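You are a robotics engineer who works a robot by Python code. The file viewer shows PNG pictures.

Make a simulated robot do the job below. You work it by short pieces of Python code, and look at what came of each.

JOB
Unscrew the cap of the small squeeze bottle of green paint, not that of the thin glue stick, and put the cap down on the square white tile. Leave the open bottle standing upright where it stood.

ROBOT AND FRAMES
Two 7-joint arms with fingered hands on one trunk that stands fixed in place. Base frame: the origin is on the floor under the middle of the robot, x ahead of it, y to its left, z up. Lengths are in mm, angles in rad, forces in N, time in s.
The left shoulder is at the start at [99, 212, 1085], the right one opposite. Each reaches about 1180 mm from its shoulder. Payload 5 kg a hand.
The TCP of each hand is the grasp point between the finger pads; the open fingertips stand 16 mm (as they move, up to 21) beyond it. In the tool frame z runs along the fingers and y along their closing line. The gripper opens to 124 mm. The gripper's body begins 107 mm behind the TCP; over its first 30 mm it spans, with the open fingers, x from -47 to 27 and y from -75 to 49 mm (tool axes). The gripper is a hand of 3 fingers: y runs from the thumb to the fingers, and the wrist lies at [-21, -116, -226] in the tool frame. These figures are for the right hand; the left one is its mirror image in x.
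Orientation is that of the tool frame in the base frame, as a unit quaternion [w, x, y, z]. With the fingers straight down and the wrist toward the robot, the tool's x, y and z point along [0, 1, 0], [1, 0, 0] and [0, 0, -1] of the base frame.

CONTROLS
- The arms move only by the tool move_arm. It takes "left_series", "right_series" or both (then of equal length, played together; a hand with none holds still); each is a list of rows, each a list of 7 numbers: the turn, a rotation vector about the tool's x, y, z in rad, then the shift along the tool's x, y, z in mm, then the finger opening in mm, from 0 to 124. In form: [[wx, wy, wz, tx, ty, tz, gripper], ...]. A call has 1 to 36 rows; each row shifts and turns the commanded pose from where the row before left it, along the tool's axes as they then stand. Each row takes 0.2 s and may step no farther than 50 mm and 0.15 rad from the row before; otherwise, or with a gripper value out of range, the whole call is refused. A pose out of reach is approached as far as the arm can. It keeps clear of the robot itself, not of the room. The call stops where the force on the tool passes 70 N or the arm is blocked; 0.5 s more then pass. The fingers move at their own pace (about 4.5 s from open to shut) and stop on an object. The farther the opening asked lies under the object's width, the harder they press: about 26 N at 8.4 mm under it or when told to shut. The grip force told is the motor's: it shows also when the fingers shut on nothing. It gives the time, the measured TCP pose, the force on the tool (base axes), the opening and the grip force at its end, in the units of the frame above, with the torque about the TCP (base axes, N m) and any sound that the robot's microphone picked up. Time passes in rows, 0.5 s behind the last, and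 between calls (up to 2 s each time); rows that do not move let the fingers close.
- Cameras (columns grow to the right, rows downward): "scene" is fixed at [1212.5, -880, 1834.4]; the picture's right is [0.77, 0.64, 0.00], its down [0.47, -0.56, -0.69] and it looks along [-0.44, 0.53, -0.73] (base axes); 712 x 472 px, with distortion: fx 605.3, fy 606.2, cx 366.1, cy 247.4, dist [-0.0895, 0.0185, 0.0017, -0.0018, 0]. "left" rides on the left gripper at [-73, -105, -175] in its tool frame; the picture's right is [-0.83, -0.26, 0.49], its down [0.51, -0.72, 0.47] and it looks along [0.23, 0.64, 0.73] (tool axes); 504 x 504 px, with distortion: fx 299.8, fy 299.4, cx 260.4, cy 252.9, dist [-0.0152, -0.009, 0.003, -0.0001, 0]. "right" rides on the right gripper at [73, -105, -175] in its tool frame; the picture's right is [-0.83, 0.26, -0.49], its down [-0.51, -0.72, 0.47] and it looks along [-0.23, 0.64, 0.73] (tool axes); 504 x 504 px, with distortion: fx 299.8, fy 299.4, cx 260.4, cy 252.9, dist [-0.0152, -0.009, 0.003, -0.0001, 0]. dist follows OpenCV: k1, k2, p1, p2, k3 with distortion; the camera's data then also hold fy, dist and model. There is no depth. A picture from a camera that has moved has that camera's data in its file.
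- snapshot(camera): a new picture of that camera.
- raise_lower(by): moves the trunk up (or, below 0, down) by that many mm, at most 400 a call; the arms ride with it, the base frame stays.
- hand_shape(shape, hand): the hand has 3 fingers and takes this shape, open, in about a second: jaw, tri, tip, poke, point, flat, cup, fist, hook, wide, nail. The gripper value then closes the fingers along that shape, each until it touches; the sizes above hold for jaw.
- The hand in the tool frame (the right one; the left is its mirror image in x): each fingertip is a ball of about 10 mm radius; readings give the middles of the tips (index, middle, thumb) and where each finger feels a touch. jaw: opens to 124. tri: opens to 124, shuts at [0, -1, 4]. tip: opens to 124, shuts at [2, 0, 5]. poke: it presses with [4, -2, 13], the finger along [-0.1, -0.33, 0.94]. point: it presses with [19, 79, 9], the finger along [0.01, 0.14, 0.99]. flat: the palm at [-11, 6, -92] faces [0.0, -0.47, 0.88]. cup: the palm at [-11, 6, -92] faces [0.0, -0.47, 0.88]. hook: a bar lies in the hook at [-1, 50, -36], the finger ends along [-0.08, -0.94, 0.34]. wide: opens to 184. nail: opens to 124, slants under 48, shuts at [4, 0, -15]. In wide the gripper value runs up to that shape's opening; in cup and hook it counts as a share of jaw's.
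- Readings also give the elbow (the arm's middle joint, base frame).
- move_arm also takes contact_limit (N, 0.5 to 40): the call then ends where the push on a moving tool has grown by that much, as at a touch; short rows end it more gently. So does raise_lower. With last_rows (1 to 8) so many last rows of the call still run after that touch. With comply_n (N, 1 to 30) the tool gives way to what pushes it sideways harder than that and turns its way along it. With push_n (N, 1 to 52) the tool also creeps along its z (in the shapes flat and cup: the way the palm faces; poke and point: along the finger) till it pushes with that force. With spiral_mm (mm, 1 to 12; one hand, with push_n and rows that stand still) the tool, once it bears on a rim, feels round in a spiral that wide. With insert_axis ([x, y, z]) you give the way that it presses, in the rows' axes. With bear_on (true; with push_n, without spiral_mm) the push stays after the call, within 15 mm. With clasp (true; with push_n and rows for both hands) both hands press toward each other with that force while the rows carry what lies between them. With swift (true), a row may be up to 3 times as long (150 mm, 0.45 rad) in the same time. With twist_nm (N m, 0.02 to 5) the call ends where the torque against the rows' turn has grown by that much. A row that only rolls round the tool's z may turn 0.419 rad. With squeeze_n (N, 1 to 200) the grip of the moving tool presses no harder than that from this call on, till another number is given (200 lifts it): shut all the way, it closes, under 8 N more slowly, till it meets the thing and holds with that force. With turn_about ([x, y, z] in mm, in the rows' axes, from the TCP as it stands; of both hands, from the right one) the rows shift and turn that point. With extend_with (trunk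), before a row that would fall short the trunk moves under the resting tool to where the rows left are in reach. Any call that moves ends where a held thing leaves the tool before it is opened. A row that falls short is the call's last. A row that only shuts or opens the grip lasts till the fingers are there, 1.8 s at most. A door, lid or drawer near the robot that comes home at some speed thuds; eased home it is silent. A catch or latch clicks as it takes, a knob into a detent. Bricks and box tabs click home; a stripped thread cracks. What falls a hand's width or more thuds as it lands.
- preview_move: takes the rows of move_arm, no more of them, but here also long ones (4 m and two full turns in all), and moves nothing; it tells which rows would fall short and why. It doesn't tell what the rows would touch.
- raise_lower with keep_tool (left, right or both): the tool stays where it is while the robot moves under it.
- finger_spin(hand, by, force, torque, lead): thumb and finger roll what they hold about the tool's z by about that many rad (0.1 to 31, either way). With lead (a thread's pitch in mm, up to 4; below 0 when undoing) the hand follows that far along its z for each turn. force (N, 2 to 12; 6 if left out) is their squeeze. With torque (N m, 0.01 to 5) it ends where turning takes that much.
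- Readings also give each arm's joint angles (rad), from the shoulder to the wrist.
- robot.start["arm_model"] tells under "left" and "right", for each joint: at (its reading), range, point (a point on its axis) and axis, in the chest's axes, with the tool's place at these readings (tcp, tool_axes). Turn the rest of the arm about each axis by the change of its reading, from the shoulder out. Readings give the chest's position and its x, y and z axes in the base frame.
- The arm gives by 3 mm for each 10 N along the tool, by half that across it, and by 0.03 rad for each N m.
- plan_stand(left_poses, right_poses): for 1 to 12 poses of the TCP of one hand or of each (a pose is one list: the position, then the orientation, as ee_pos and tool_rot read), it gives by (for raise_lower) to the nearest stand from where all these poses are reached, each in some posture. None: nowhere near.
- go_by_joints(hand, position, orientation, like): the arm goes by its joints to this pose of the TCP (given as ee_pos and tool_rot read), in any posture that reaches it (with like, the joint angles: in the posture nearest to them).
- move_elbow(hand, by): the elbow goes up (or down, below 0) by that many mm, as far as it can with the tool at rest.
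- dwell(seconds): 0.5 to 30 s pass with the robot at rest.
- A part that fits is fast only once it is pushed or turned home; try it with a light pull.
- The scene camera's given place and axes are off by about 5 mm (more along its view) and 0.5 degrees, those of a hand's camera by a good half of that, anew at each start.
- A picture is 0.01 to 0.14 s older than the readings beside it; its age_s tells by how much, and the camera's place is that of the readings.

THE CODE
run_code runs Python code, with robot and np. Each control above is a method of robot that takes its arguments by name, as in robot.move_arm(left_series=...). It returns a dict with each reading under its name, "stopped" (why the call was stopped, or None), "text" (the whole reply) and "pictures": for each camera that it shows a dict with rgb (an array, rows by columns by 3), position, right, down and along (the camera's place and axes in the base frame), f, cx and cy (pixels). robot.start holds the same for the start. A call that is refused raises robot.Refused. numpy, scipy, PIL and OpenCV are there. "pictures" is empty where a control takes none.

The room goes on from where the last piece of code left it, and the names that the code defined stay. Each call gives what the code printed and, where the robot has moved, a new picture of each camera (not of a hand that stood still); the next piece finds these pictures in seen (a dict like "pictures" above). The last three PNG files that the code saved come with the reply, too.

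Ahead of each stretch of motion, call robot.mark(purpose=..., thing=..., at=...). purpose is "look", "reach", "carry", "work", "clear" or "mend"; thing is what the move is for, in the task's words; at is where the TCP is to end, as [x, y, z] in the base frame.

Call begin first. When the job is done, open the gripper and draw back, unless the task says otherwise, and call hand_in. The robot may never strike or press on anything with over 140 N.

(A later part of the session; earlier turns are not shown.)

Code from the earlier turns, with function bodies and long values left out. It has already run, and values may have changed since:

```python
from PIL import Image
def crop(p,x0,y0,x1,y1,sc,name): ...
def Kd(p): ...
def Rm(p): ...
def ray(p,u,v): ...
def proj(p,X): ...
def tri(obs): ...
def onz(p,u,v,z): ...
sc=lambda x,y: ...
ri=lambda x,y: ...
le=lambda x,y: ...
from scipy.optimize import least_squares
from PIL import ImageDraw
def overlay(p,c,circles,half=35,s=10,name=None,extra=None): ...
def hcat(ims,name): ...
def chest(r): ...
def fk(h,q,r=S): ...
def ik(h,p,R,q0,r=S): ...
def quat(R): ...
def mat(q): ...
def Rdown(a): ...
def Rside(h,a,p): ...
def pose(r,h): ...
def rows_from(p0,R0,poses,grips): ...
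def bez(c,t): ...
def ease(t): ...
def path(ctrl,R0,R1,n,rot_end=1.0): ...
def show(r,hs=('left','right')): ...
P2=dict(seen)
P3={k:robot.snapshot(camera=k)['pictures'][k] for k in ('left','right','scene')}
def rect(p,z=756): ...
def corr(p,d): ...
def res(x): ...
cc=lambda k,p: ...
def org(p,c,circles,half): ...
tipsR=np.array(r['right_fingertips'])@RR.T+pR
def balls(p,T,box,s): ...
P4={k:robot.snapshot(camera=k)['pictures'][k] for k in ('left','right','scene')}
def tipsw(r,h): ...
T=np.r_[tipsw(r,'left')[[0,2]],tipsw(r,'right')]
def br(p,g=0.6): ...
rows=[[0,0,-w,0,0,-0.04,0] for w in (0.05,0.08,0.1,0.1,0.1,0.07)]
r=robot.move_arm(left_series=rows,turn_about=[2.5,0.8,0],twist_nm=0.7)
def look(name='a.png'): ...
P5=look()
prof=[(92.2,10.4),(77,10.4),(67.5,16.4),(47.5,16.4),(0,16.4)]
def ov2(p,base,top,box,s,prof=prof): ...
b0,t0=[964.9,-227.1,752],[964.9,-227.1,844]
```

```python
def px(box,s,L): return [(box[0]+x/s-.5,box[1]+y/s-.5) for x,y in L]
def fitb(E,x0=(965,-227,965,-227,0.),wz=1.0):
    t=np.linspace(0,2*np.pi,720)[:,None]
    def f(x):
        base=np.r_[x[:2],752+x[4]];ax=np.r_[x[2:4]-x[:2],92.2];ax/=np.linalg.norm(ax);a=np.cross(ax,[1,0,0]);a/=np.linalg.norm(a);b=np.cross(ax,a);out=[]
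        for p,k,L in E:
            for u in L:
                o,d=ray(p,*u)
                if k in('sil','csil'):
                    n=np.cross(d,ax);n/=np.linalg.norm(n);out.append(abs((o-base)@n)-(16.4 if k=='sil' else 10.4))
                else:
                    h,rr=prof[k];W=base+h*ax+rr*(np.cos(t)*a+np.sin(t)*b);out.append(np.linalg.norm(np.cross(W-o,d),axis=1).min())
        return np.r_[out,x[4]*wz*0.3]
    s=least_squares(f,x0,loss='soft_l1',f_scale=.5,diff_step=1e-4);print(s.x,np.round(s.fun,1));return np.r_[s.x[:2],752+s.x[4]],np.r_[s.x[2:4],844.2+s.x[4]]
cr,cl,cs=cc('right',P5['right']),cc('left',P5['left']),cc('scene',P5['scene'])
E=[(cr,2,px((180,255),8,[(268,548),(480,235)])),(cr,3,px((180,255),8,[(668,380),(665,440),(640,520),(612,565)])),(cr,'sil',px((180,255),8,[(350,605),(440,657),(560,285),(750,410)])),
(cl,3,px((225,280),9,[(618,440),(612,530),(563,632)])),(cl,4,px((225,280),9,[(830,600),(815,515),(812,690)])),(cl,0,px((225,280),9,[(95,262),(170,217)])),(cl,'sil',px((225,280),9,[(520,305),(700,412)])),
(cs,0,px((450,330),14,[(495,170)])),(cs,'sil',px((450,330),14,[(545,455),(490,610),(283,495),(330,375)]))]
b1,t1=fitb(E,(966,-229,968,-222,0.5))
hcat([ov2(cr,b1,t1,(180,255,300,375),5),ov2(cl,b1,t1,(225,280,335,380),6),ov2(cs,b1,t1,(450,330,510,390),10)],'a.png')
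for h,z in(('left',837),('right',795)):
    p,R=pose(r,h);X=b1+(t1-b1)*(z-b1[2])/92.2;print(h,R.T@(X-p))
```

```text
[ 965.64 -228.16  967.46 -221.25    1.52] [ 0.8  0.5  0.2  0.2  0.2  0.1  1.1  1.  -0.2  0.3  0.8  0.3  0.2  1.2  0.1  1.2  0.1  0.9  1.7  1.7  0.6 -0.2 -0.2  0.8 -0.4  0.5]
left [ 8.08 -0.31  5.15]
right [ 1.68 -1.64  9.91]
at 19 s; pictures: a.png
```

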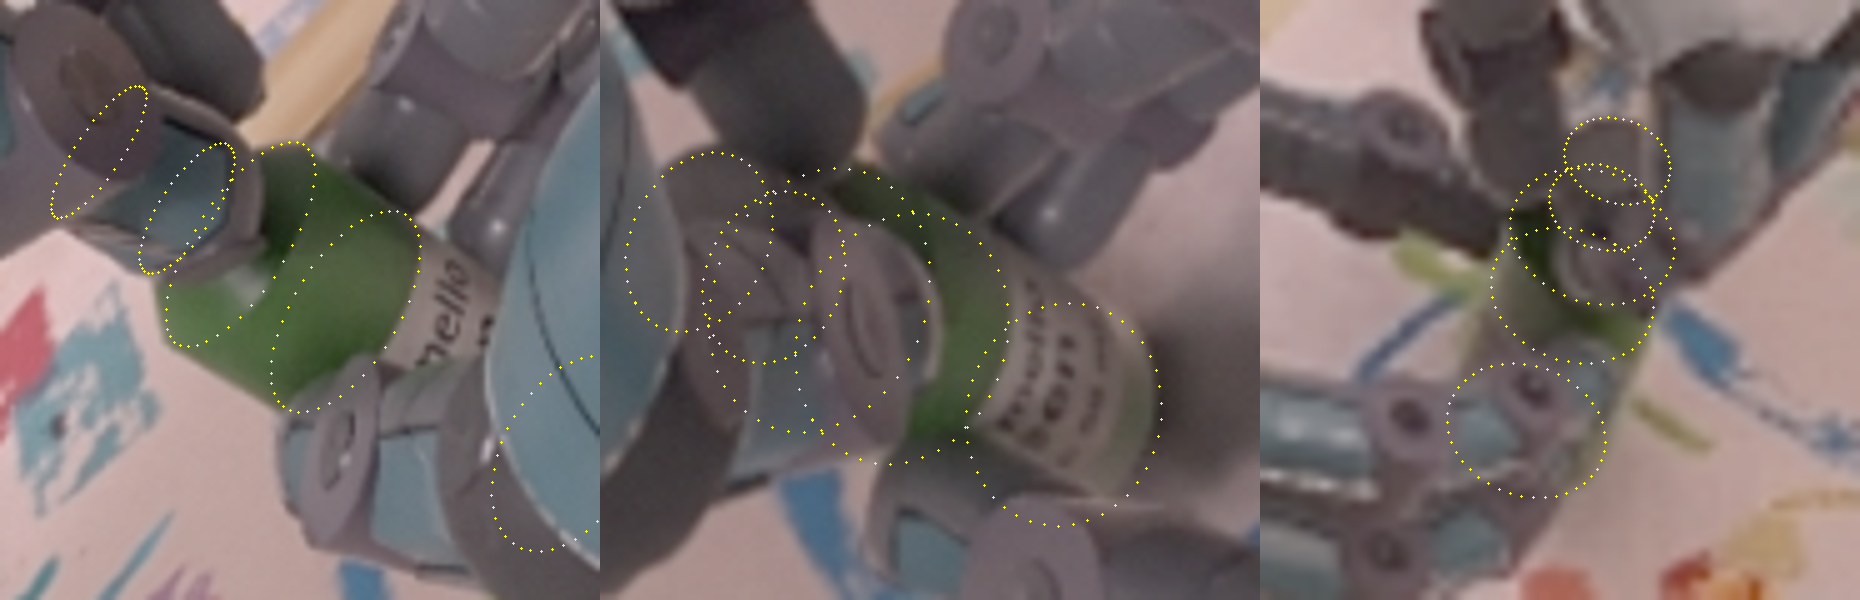

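```python
robot.mark(purpose='mend',thing='cap of the green paint bottle',at=r['left_ee_pos'])
r=robot.move_arm(left_series=[[0]*6+[33]]);print(r['left_fingertips'],r['right_ee_pos'],r['right_touch'])
p0,R0=pose(r,'right');dv=np.array([4.6,5.5,0])
robot.mark(purpose='mend',thing='small squeeze bottle of green paint',at=[965.6,-230.2,795.8])
d=(R0.T@dv/2).tolist()
r=robot.move_arm(right_series=[[0]*6+[39],[0,0,0]+d+[39],[0,0,0]+d+[39],[0]*6+[39],[0]*6+[0]],squeeze_n=20);show(r)
P6={k:robot.snapshot(camera=k)['pictures'][k] for k in ('left','right','scene')}
cr,cl,cs=[cc(k,P6[k]) for k in('right','left','scene')]
b0,t0=[965.7,-228.2,752],[965.7,-228.2,844]
ov2(cr,b0,t0,(180,245,300,365),8).save('a.png')
ov2(cl,b0,t0,(225,280,335,380),9).save('b.png')
ov2(cs,b0,t0,(450,330,510,390),14).save('c.png')
```

```text
[[-1.3, 27.0, 5.1], [12.6, -4.4, -56.9], [1.2, -27.4, 2.6]] [961.9, -234.5, 797.0] [[7.8, 14.2, 6.3], [-14.7, 13.4, 6.9], [1.2, -16.1, 5.9]]
time: 23.6
left_ee_pos: [966.1, -228.4, 840.4]
left_tool_rot: [0.004, 0.8, 0.6, -0.001]
left_contact_force: [-0.3, -0.2, 0.1]
left_mean force: [-0.09, -0.27, -0.09]
left_wrist_torque: [-0.02, 0.01, -0.04]
left_grip_width: 34.3
left_grasp_force: 0.0
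left_shape: tip
left_fingertips: [[-1.3, 27.0, 5.1], [12.7, -3.5, -57.1], [1.2, -27.4, 2.6]]
left_joint angles: [2.073, -0.031, -1.351, 0.939, 0.922, -1.162, 0.728]
left_elbow: [570.7, 163.6, 1028.4]
right_ee_pos: [965.7, -229.8, 795.0]
right_tool_rot: [-0.237, 0.729, 0.31, 0.562]
right_contact_force: [-0.2, 0.2, 0.0]
right_mean force: [-0.12, 0.03, -0.01]
right_wrist_torque: [-0.01, 0.02, -0.01]
right_grip_width: 28.0
right_grasp_force: 20.2
right_shape: jaw
right_fingertips: [[9.2, 23.8, 5.5], [-16.2, 23.4, 3.3], [0.0, -23.5, 3.2]]
right_touch: [[8.7, 17.1, 5.0], [-14.8, 16.0, 7.3], [0.7, -17.2, 5.7]]
right_joint angles: [1.04, 0.288, -0.089, 1.63, 0.374, -0.642, 1.372]
right_elbow: [315.5, -340.3, 674.2]
right joints allow a turn about the tool's z of: [2.618, -5.76]
trunk travel left (down, up): [-273.0, 290.0]
chest position: [83.4, -0.6, 1096.4]
chest axes: [[0.8064, 0.0, -0.5913], [0.0, 1.0, 0.0], [0.5913, 0.0, 0.8064]]
at 24 s; pictures: scene, right, left, a.png, b.png, c.png
```

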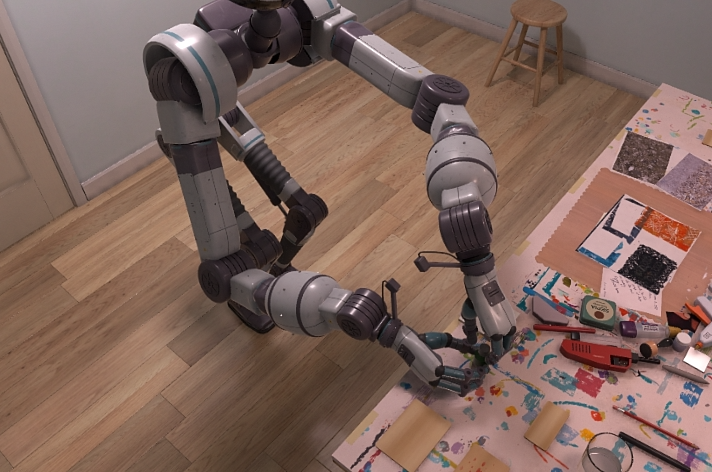

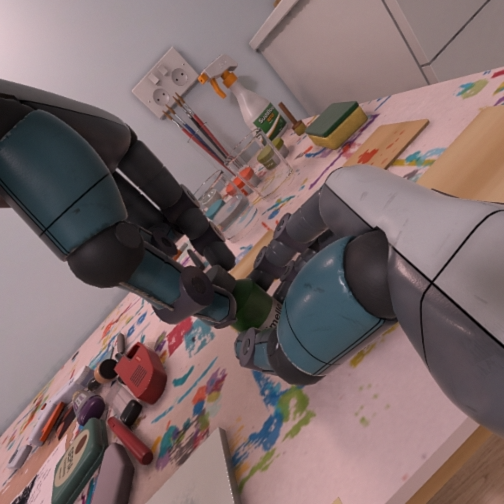

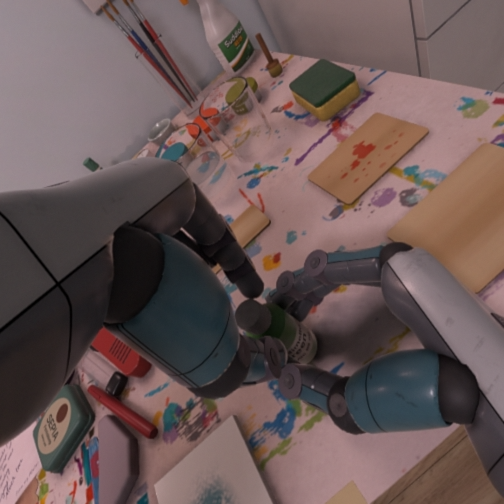

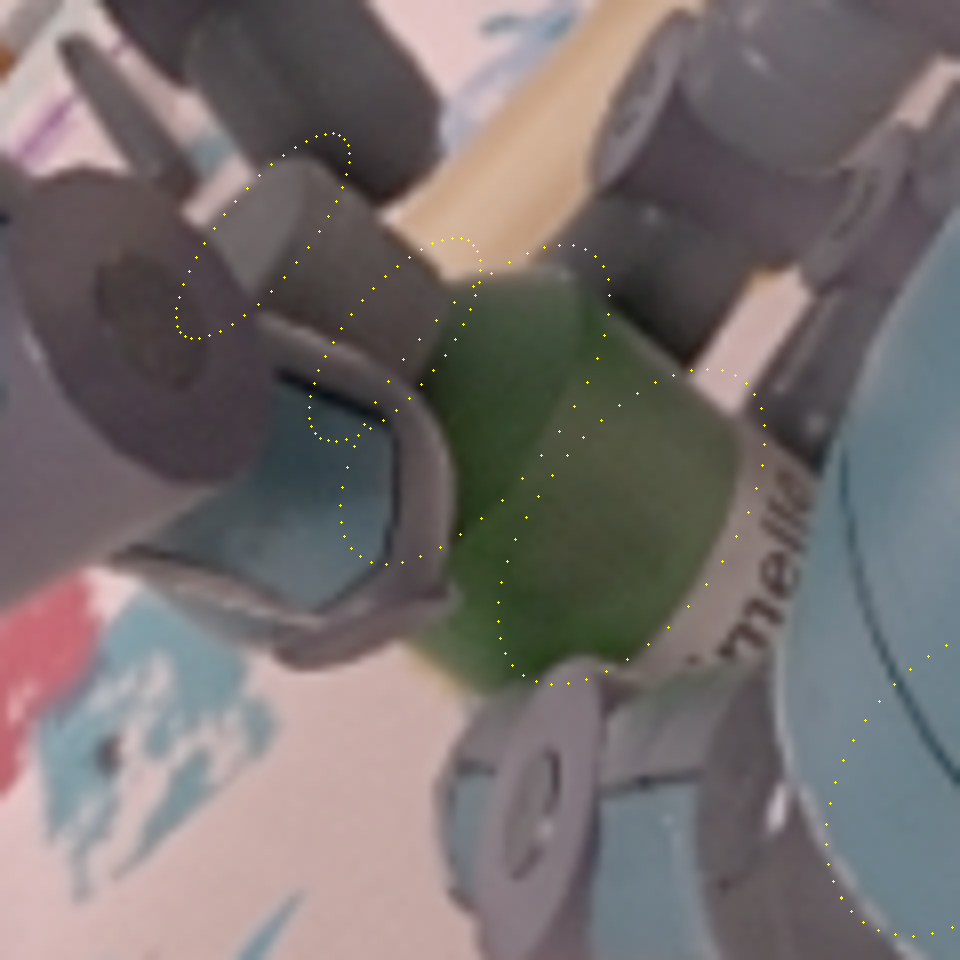

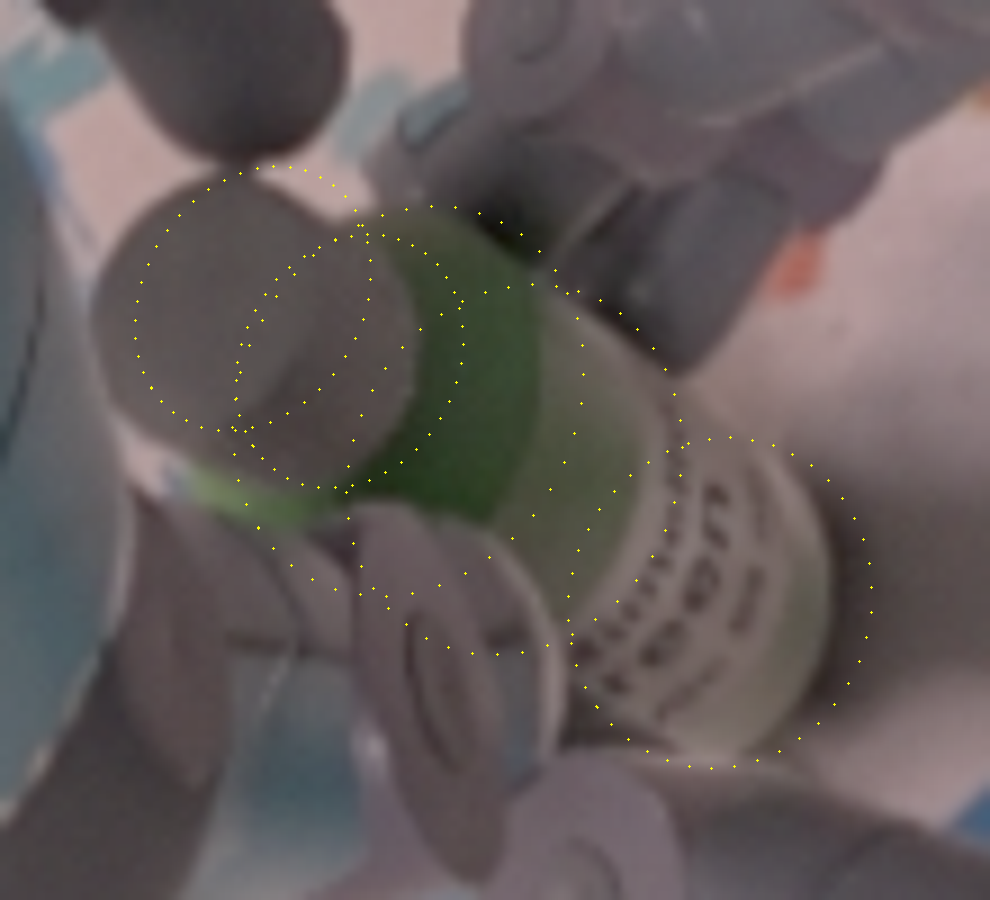

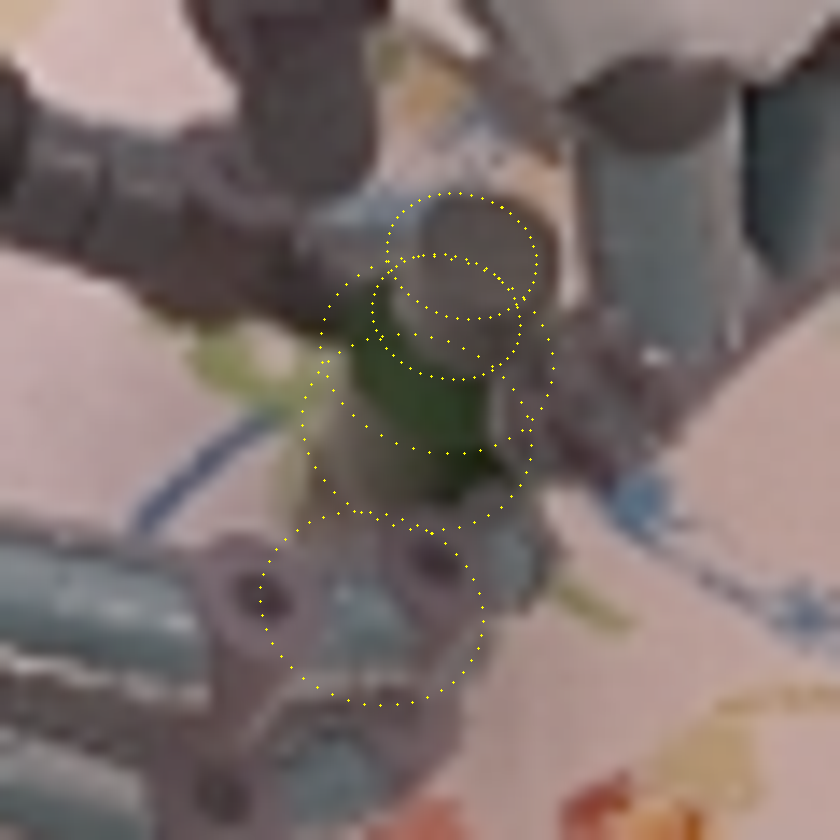

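```python
R_=lambda L:px((180,245),8,L);L_=lambda L:px((225,280),9,L);S_=lambda L:px((450,330),14,L)
E=[(cr,0,R_([(295,157),(240,190),(300,215),(255,297)])),(cr,'csil',R_([(380,210),(430,258)])),(cr,1,R_([(450,295),(425,360)])),(cr,2,R_([(570,272),(585,330),(535,440)])),
(cr,3,R_([(737,430),(725,505),(680,600),(632,657)])),(cr,'sil',R_([(680,368),(790,455),(420,648),(470,688)])),
(cl,0,L_([(92,315),(130,222),(225,175),(115,408),(300,340),(240,410)])),(cl,1,L_([(418,340),(385,435),(290,495)])),(cl,2,L_([(540,340),(530,440),(400,207)])),(cl,'sil',L_([(500,255),(600,322),(720,412)])),(cl,4,L_([(830,600),(810,505),(800,700)])),(cl,3,L_([(640,470),(615,565)])),
(cs,0,S_([(480,195),(558,255),(415,240)])),(cs,'sil',S_([(298,500),(340,385)]))]
b1,t1=fitb(E,(968,-226,968,-226,0.5))
hcat([ov2(cr,b1,t1,(180,245,300,365),5),ov2(cl,b1,t1,(225,280,335,380),6),ov2(cs,b1,t1,(450,330,510,390),10)],'a.png')
for h,z in(('left',837),('right',795)):
    p,R=pose(r,h);X=b1+(t1-b1)*(z-b1[2])/92.2;print(h,R.T@(X-p))
T=np.r_[tipsw(r,'left')[[0,2]],tipsw(r,'right')];print(T)
hcat([balls(br(cr),T,(180,235,300,355),5),balls(br(cl),T,(225,270,335,380),6),balls(br(cs),T,(450,325,510,385),10)],'b.png')
```

```text
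[ 968.26 -225.51  968.55 -224.9    -0.52] [ 0.1  0.1  0.8  0.1  0.  -0.5  0.1  0.   0.3  0.5  0.1  0.3  0.1  0.4  0.7 -0.1  0.2  1.1  1.5  0.2  0.5  0.1  0.3  0.7  0.6  0.1  0.1  0.3  0.3  0.1  0.4
  0.   0.7  0.8  0.7  0.3  0.2  0.   0.6  0.4  1.1  0.3  1.2 -0.6 -0.2]
left [4.02 1.35 3.38]
right [ 1.32 -1.24  4.99]
[[ 991.67 -237.25  835.45]
 [ 940.14 -219.6   837.65]
 [ 988.12 -240.82  802.56]
 [ 981.89 -246.79  778.56]
 [ 950.96 -211.24  794.11]]
at 24 s; pictures: a.png, b.png
```

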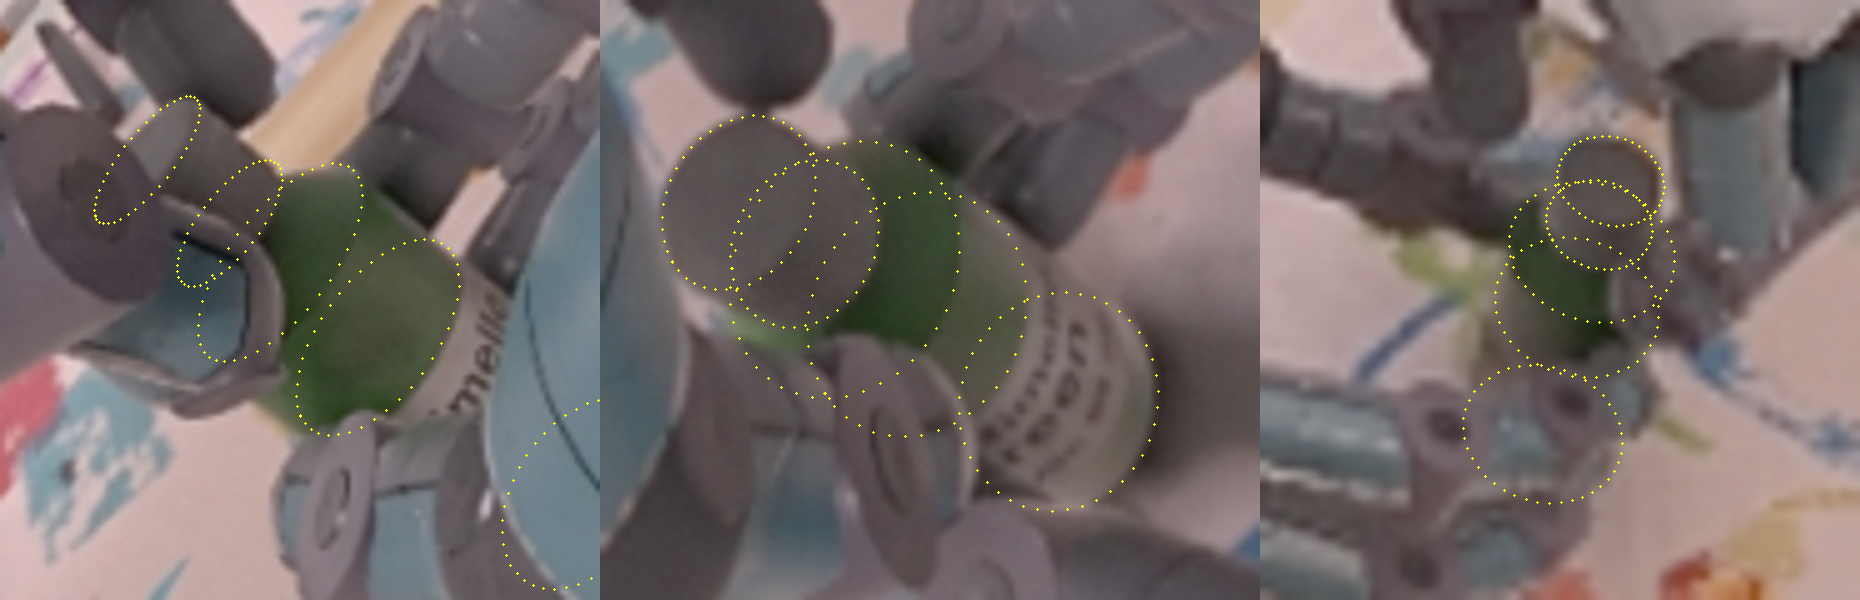

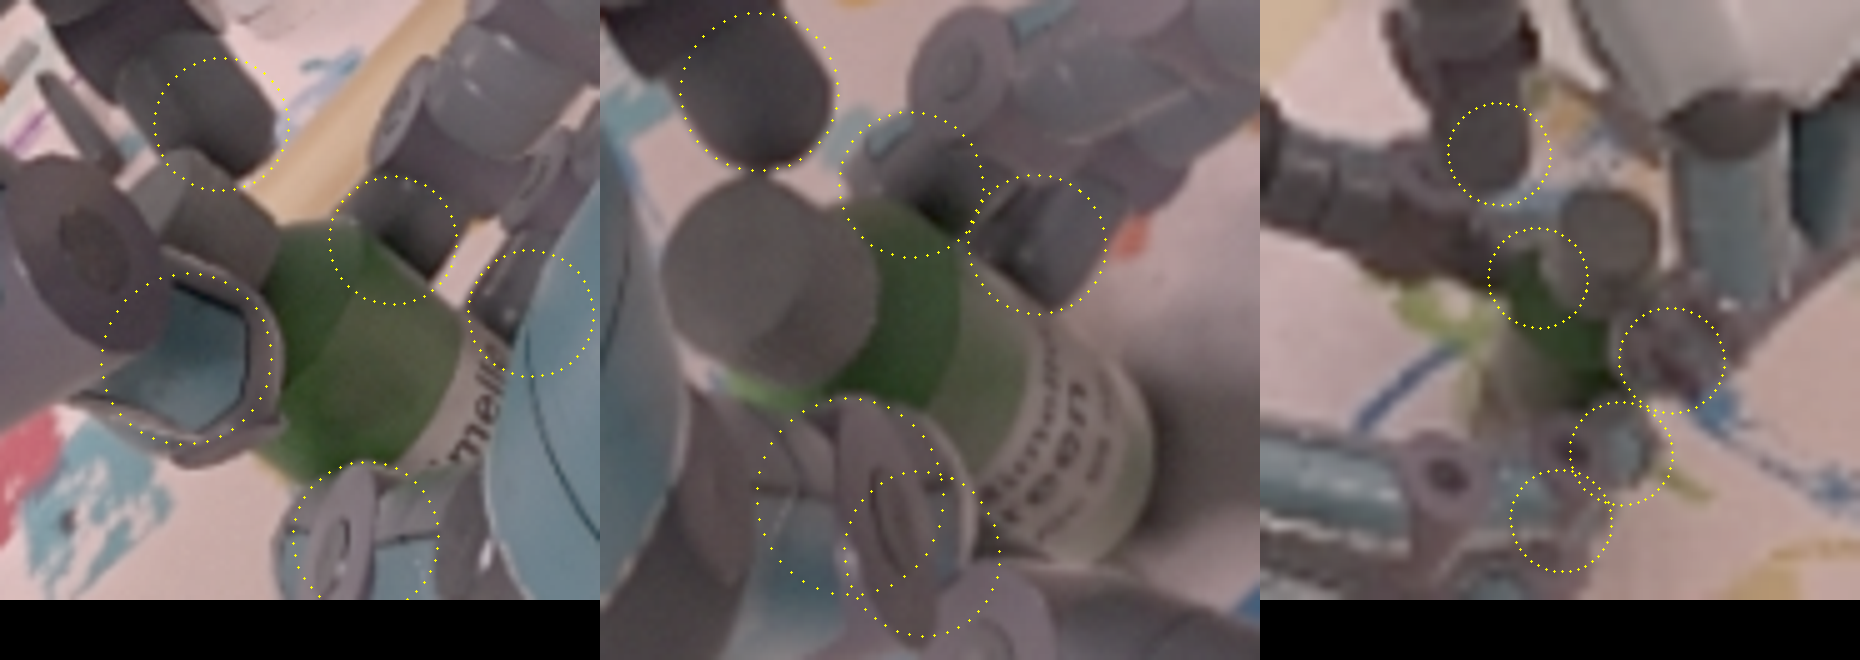

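```python
p0,R0=pose(r,'left');dl=np.array([5.5,1.0,-0.8])
robot.mark(purpose='reach',thing='cap of the green paint bottle',at=(p0+R0@dl).tolist())
r=robot.move_arm(left_series=[[0,0,0,*(dl/2),33],[0,0,0,*(dl/2),30],[0]*6+[0],[0]*6+[0]],squeeze_n=20);show(r)
p,R=pose(r,'left');print(R.T@(t1-p))
```

```text
time: 25.4
left_ee_pos: [967.6, -223.4, 841.9]
left_tool_rot: [0.004, 0.8, 0.601, -0.001]
left_contact_force: [0.8, -0.8, 0.6]
left_mean force: [1.0, -0.64, 0.05]
left_wrist_torque: [-0.04, -0.01, 0.0]
left_grip_width: 24.9
left_grasp_force: 19.7
left_shape: tip
left_fingertips: [[-2.5, 18.2, 3.6], [12.5, -4.4, -69.0], [-1.4, -16.6, 2.1]]
left_touch: [[-2.2, 11.6, 4.0], -, [-1.9, -8.8, 2.3]]
left_joint angles: [2.073, -0.024, -1.347, 0.941, 0.922, -1.162, 0.721]
left_elbow: [573.2, 164.0, 1031.0]
right_ee_pos: [965.3, -229.9, 795.4]
right_tool_rot: [-0.237, 0.729, 0.311, 0.562]
right_contact_force: [-2.7, 0.4, 0.8]
right_mean force: [-1.27, 0.51, 1.07]
right_wrist_torque: [-0.02, -0.04, -0.02]
right_grip_width: 27.7
right_grasp_force: 20.4
right_shape: jaw
right_fingertips: [[7.5, 24.2, 4.3], [-14.7, 22.8, 4.9], [0.1, -24.9, 3.2]]
right_touch: [[8.3, 16.6, 5.4], [-15.1, 15.9, 6.3], [0.9, -16.5, 5.9]]
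right_joint angles: [1.038, 0.286, -0.089, 1.632, 0.374, -0.641, 1.372]
right_elbow: [315.5, -340.3, 674.2]
left joints allow a turn about the tool's z of: [1.047, -1.047]
trunk travel left (down, up): [-273.0, 290.0]
chest position: [83.3, -0.6, 1096.4]
chest axes: [[0.8065, 0.0, -0.5912], [0.0, 1.0, 0.0], [0.5912, 0.0, 0.8065]]
[-1.19  1.34 -1.76]
at 25 s; pictures: scene, left
```

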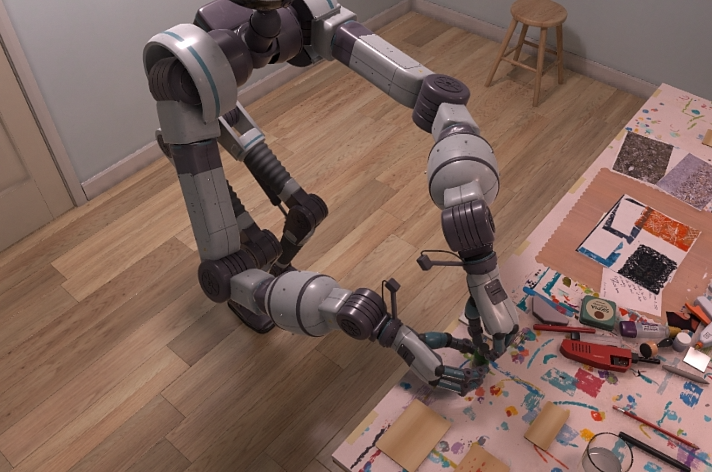

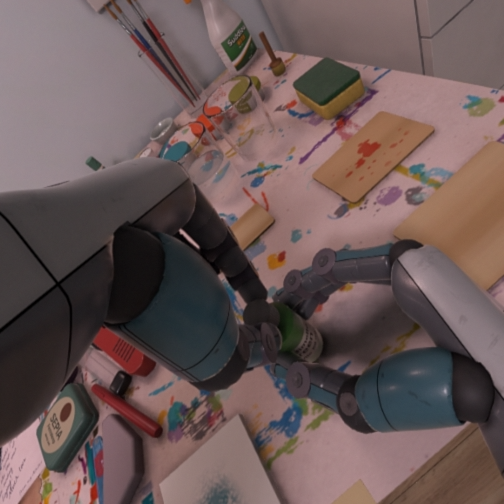

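```python
robot.mark(purpose='work',thing='cap of the green paint bottle',at=[967.6,-223.4,845.])
r=robot.finger_spin(hand='left',by=-3.0,force=10,lead=-2.5);show(r)
def look3(b,t):
    Q={k:robot.snapshot(camera=k)['pictures'][k] for k in ('left','right','scene')}
    cr,cl,cs=[cc(k,Q[k]) for k in('right','left','scene')]
    hcat([ov2(cr,b,t,(170,235,290,355),5),ov2(cl,b,t,(225,280,335,380),6),ov2(cs,b,t,(450,330,510,390),10)],'a.png');return Q
P7=look3(b1,t1)
```

```text
time: 59.6
left_ee_pos: [965.3, -220.4, 844.0]
left_tool_rot: [0.0, 0.84, 0.542, -0.002]
left_contact_force: [-0.2, -0.6, -0.3]
left_mean force: [0.07, -0.22, 0.21]
left_wrist_torque: [0.03, 0.0, -0.01]
left_grip_width: 32.8
left_grasp_force: 0.0
left_shape: tip
left_fingertips: [[-0.5, 26.7, 5.3], [12.4, -3.5, -58.3], [0.9, -26.2, 2.2]]
left_joint angles: [2.019, -0.021, -1.218, 0.941, 0.909, -1.169, 0.51]
left_elbow: [569.8, 170.2, 1006.6]
right_ee_pos: [965.9, -230.5, 797.6]
right_tool_rot: [-0.24, 0.729, 0.308, 0.562]
right_contact_force: [-0.1, 0.7, -0.9]
right_mean force: [-0.11, 0.7, -1.28]
right_wrist_torque: [0.01, 0.01, 0.03]
right_grip_width: 26.6
right_grasp_force: 19.6
right_shape: jaw
right_fingertips: [[8.6, 23.7, 4.5], [-16.2, 23.2, 5.5], [1.2, -26.0, 3.7]]
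right_touch: [[9.6, 16.5, 5.1], [-15.0, 16.2, 7.3], [1.5, -17.4, 6.1]]
right_joint angles: [1.042, 0.288, -0.087, 1.632, 0.379, -0.646, 1.37]
right_elbow: [315.6, -345.3, 677.6]
trunk travel left (down, up): [-273.0, 291.0]
chest position: [82.8, -0.4, 1096.7]
chest axes: [[0.8062, 0.0, -0.5917], [0.0, 1.0, 0.0], [0.5917, 0.0, 0.8062]]
fingers rolled: -3.002
strokes: 4
at 60 s; pictures: scene, left, a.png
```

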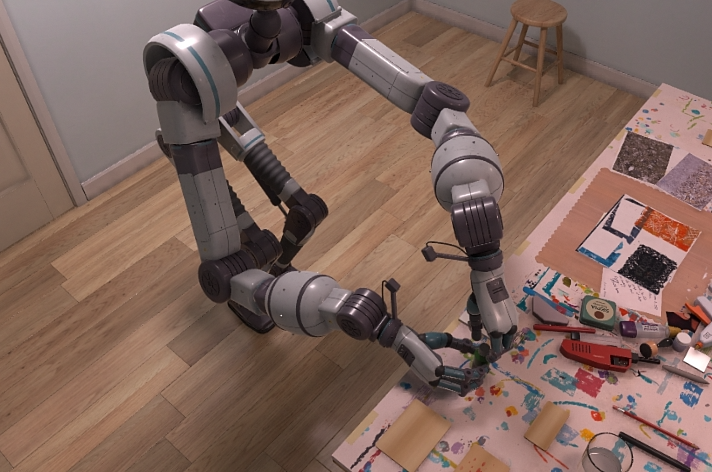

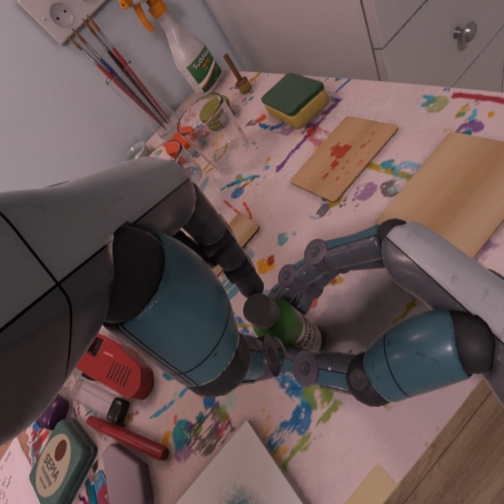

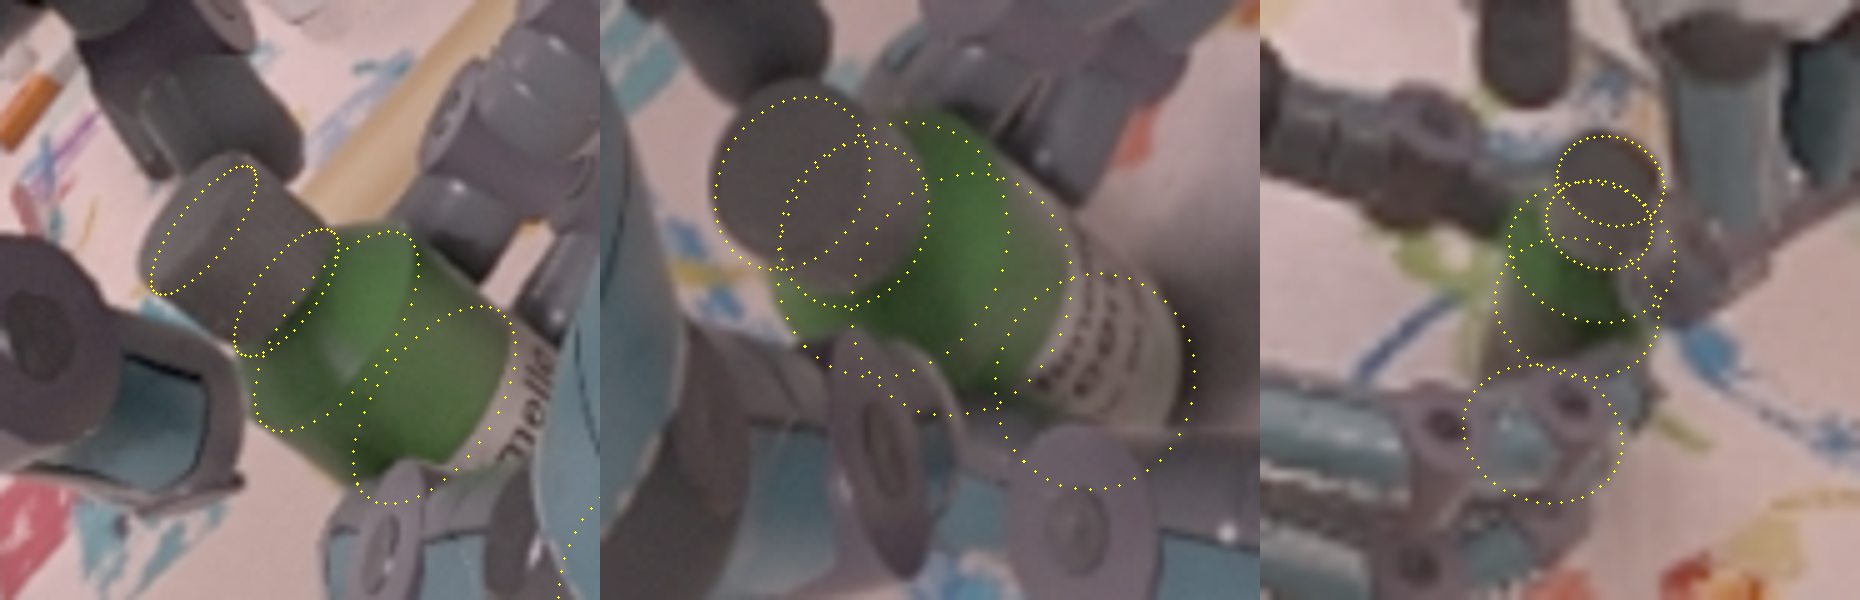

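```python
print(r['text'][-300:],r['stopped'])
cr,cl,cs=[cc(k,P7[k]) for k in('right','left','scene')]
hcat([ov2(cr,b1,t1,(180,245,300,365),8,[]),ov2(cc('right',P3['right']),b1,t1,(180,245,300,365),8,[])],'a.png')
ov2(cl,b1,t1,(225,280,335,380),9,[]).save('b.png')
ov2(cs,b1,t1,(450,330,510,390),14,[]).save('c.png')
```

```text
right_joint angles: [1.042, 0.288, -0.087, 1.632, 0.379, -0.646, 1.37]
right_elbow: [315.6, -345.3, 677.6]
trunk travel left (down, up): [-273.0, 291.0]
chest position: [82.8, -0.4, 1096.7]
chest axes: [[0.8062, 0.0, -0.5917], [0.0, 1.0, 0.0], [0.5917, 0.0, 0.8062]]
fingers rolled: -3.002
strokes: 4 None
at 60 s; pictures: a.png, b.png, c.png
```

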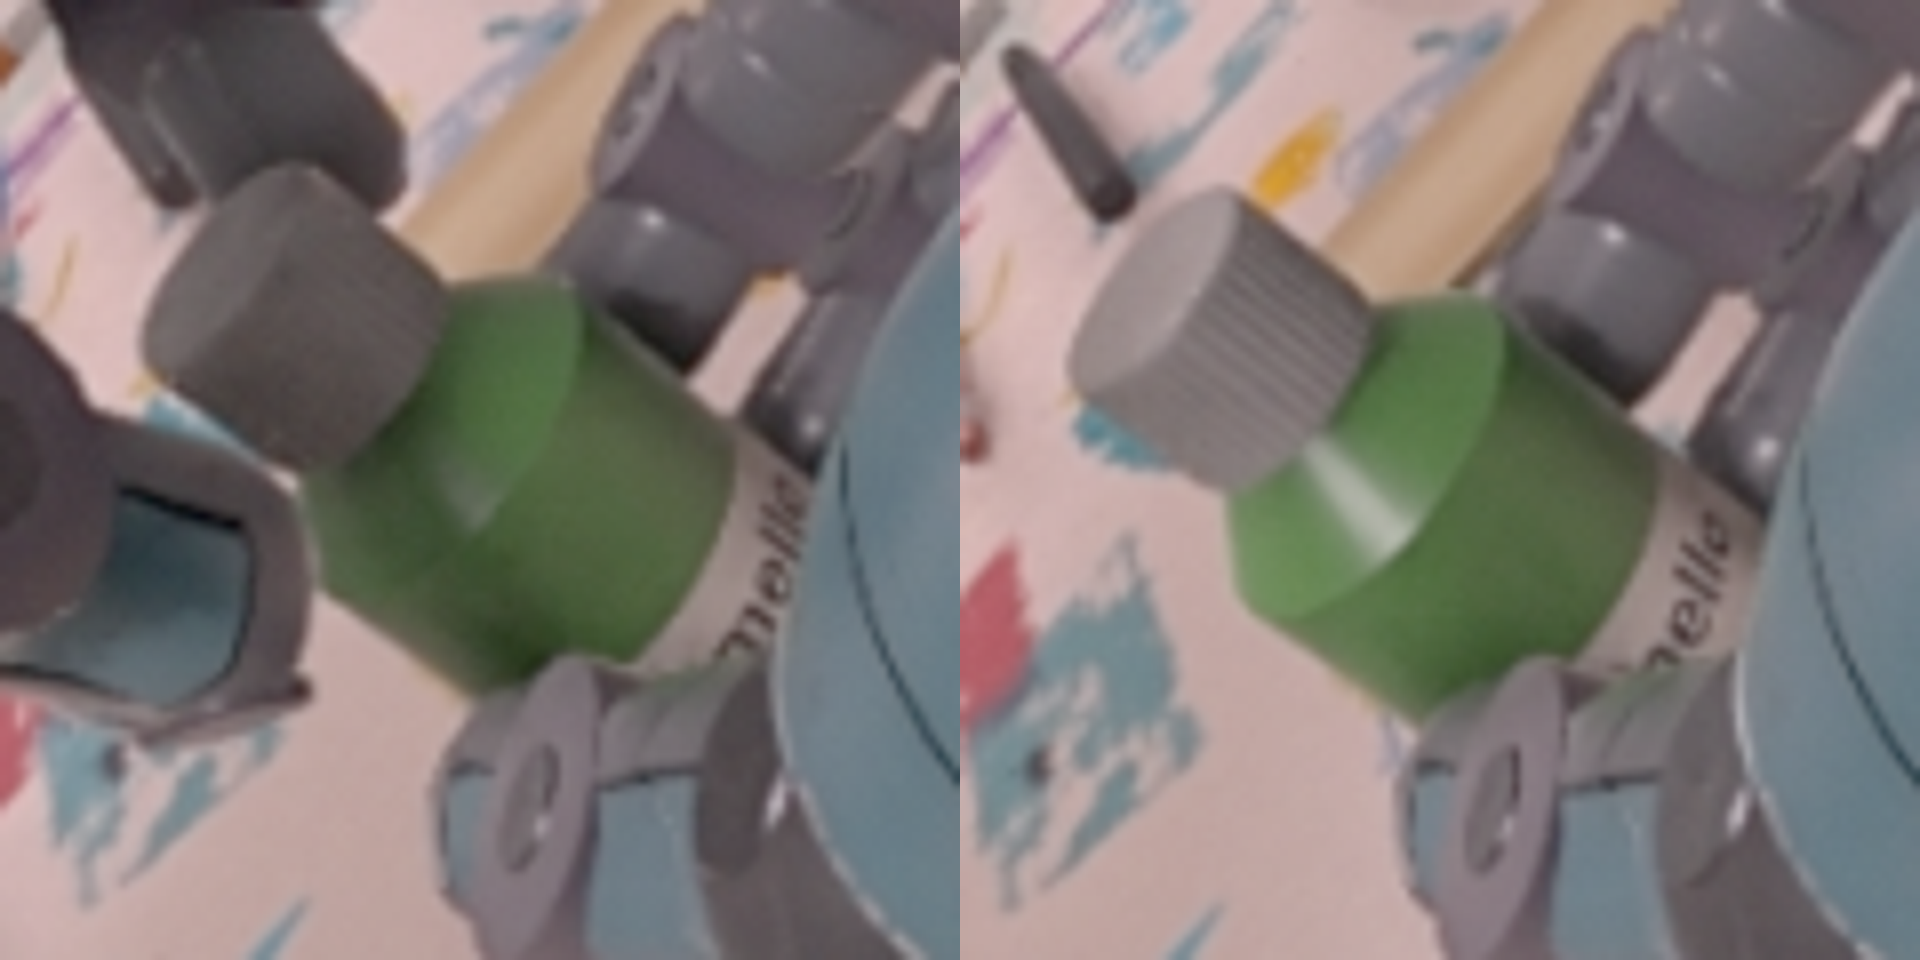

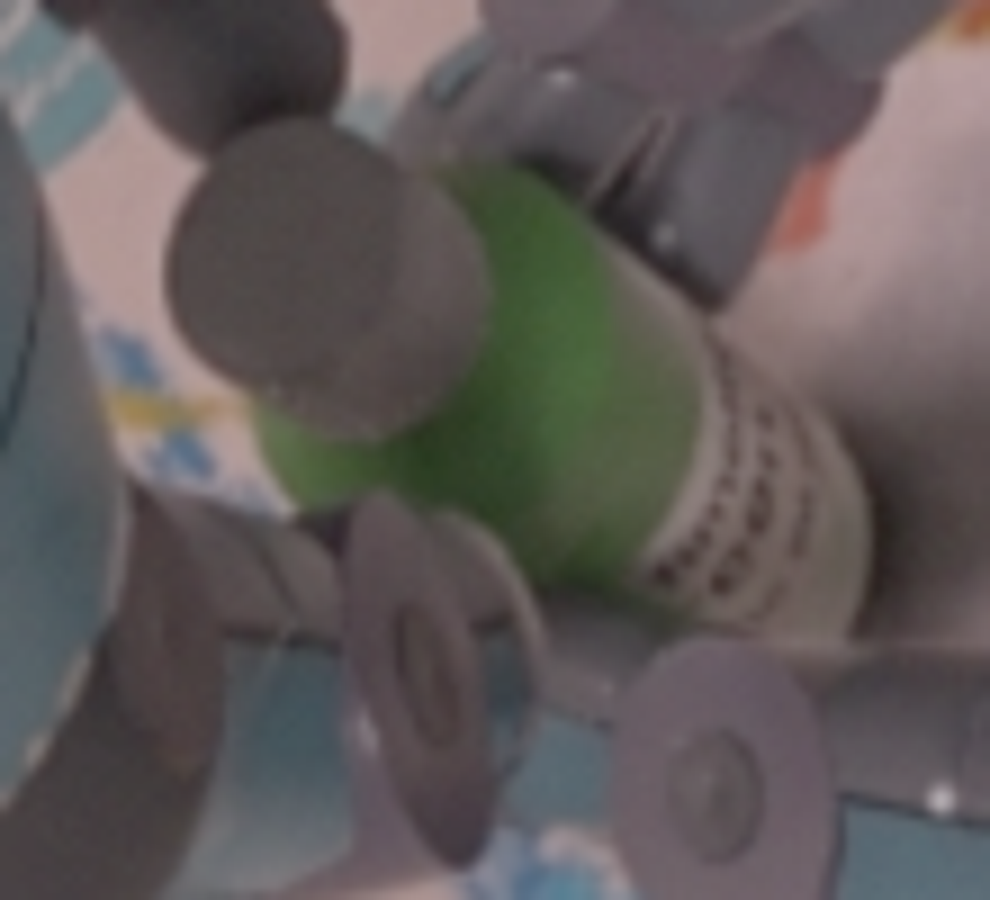

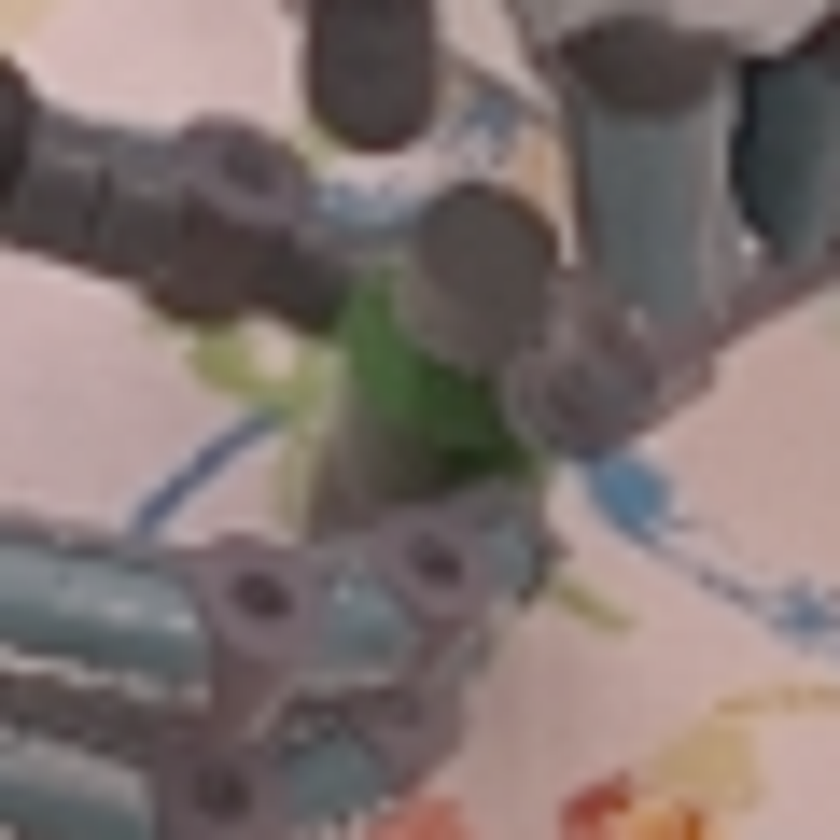

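```python
E=[(cr,0,R_([(305,165),(143,345),(165,275),(215,205),(280,250),(220,335)])),(cr,'csil',R_([(400,240),(430,268),(200,410),(260,452)])),(cr,1,R_([(447,295),(425,360),(360,447),(305,472)])),(cr,2,R_([(565,280),(583,330),(535,450),(325,590)])),
(cr,3,R_([(735,430),(725,505),(680,600),(632,660)])),(cr,'sil',R_([(690,390),(790,462),(400,643),(460,688)])),
(cl,0,L_([(166,272),(195,175),(300,117),(200,360),(400,235),(360,335)])),(cl,1,L_([(492,290),(450,395),(355,440)])),(cl,2,L_([(615,300),(500,165),(265,460)])),(cl,'sil',L_([(570,205),(680,292),(770,368)])),(cl,4,L_([(872,545),(850,455),(855,620)])),(cl,3,L_([(703,420),(675,510)])),
(cs,0,S_([(480,184),(558,250),(413,240)])),(cs,'sil',S_([(305,505),(340,385)]))]
b2,t2=fitb(E,(968,-226,968,-226,1.5),wz=0.3)
p,R=pose(r,'left');print(t2,R.T@(t2-p))
```

```text
[ 969.81 -226.26  967.78 -225.78    2.35] [ 0.1  0.   0.2  0.4  0.9  0.3 -0.1 -0.4  0.7  0.6  0.   0.   0.4  0.4  0.2  0.6  0.3  0.9  0.6  0.1  0.2  0.6 -0.5  0.1  1.   1.3  0.   0.8  0.9  0.5  0.1
  0.3  0.2  0.3  0.4  0.8  0.5  0.4  0.7  0.9  0.7  0.5  0.3  0.4  0.4  0.4  0.3  0.5  0.2  0.7 -0.7  0.2]
[ 967.78 -225.78  846.55] [-3.89  4.47 -2.55]
at 60 s; pictures: none, as the robot has not moved
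```

```python
cap=np.array([967.9,-225.8,839.])
off=np.array([-1.3,1.2,3.0])
def yaw(r): R=pose(r,'left')[1];return np.degrees(np.arctan2(R[1,1],R[0,1]))
def brief(r):
    for h in('left','right'):
        print(h,r[h+'_ee_pos'],'F',r.get(h+'_mean force',r[h+'_contact_force']),'T',r[h+'_wrist_torque'],'w',r[h+'_grip_width'],'g',r[h+'_grasp_force'],'\n   tips',r[h+'_fingertips'],'touch',r.get(h+'_touch'))
    print('yaw',round(yaw(r),1),'stopped',r['stopped'],{k:v for k,v in r.items() if not k.startswith(('left_','right_','chest','trunk','text','pictures','stopped'))})
Rl=Rdown(-58);tg=cap-Rl@off
p0,R0=pose(r,'left')
rows=rows_from(p0,R0,path([p0,tg],R0,Rl,6),33)
print(robot.preview_move(left_series=rows)['text'],np.array(r['left_fingertips'])@Rl.T+tg)
robot.mark(purpose='reach',thing='cap of the green paint bottle',at=tg.tolist())
r=robot.move_arm(left_series=rows)
p,R=pose(r,'left');e=R.T@(cap-p)-off;print('err',e)
rows=([[0,0,0,*e,30]] if np.abs(e[:2]).max()>0.8 or abs(e[2])>1.5 else [])+[[0]*6+[0]]*2
r=robot.move_arm(left_series=rows,squeeze_n=200);brief(r)
p,R=pose(r,'left');print(R.T@(cap-p))
```

```text
every row is in reach
left fingertips at the last pose, as now bent (base frame): [[982.0, -248.0, 838.0], [977.0, -215.0, 901.0], [956.0, -202.0, 840.0]] [[ 982.09 -247.    836.7 ]
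 [ 977.03 -214.55  900.3 ]
 [ 955.25 -201.4   839.8 ]]
err [-0.01 -0.24 -0.5 ]
left [967.1, -225.0, 843.0] F [-0.6, -0.4, 0.04] T [-0.02, 0.02, -0.02] w 15.0 g 22.7 
   tips [[-2.5, 15.0, 5.3], [12.0, -3.2, -66.1], [2.1, -17.6, 3.3]] touch [[0.0, 8.9, 4.9], None, [4.1, -11.2, 3.3]]
right [966.4, -230.0, 797.5] F [0.36, 0.31, -0.41] T [-0.03, 0.08, 0.0] w 27.3 g 20.4 
   tips [[8.0, 23.2, 4.8], [-16.0, 21.6, 3.5], [1.2, -26.0, 3.7]] touch [[8.2, 16.0, 4.6], [-14.8, 15.1, 6.5], [-0.3, -17.4, 6.5]]
yaw -57.8 stopped None {'time': 63.2, "left joints allow a turn about the tool's z of": [0.175, -1.745]}
[0.29 1.1  4.  ]
at 63 s; pictures: scene, left
```

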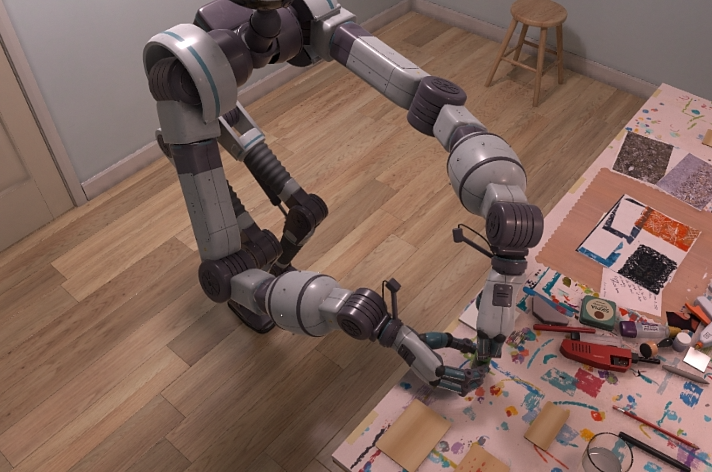

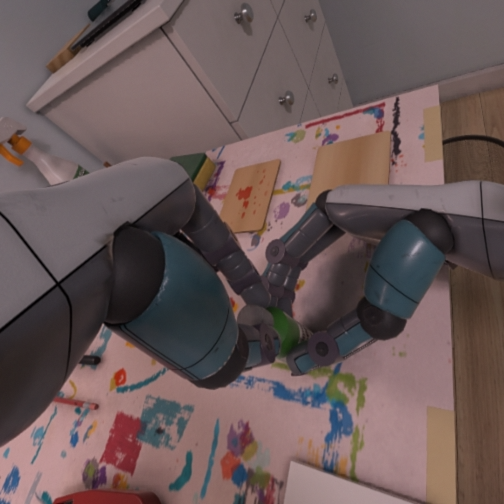

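```python
P8=look3(b2,t2)
cr,cl,cs=[cc(k,P8[k]) for k in('right','left','scene')]
ov2(cl,b2,t2,(225,280,335,380),9).save('b.png')
print(robot.preview_move(left_series=[[0]*7],right_series=[[0]*7])['text'],tipsw(r,'left'))
```

```text
every row is in reach
left fingertips at the last pose, as now bent (base frame): [[974.0, -239.0, 838.0], [977.0, -215.0, 909.0], [960.0, -209.0, 840.0]]
right fingertips at the last pose, as now bent (base frame): [[987.0, -241.0, 804.0], [982.0, -245.0, 781.0], [951.0, -209.0, 797.0]] [[ 972.93 -239.06  837.75]
 [ 975.99 -215.5   908.99]
 [ 959.49 -209.    839.65]]
at 63 s; pictures: scene, a.png, b.png
```

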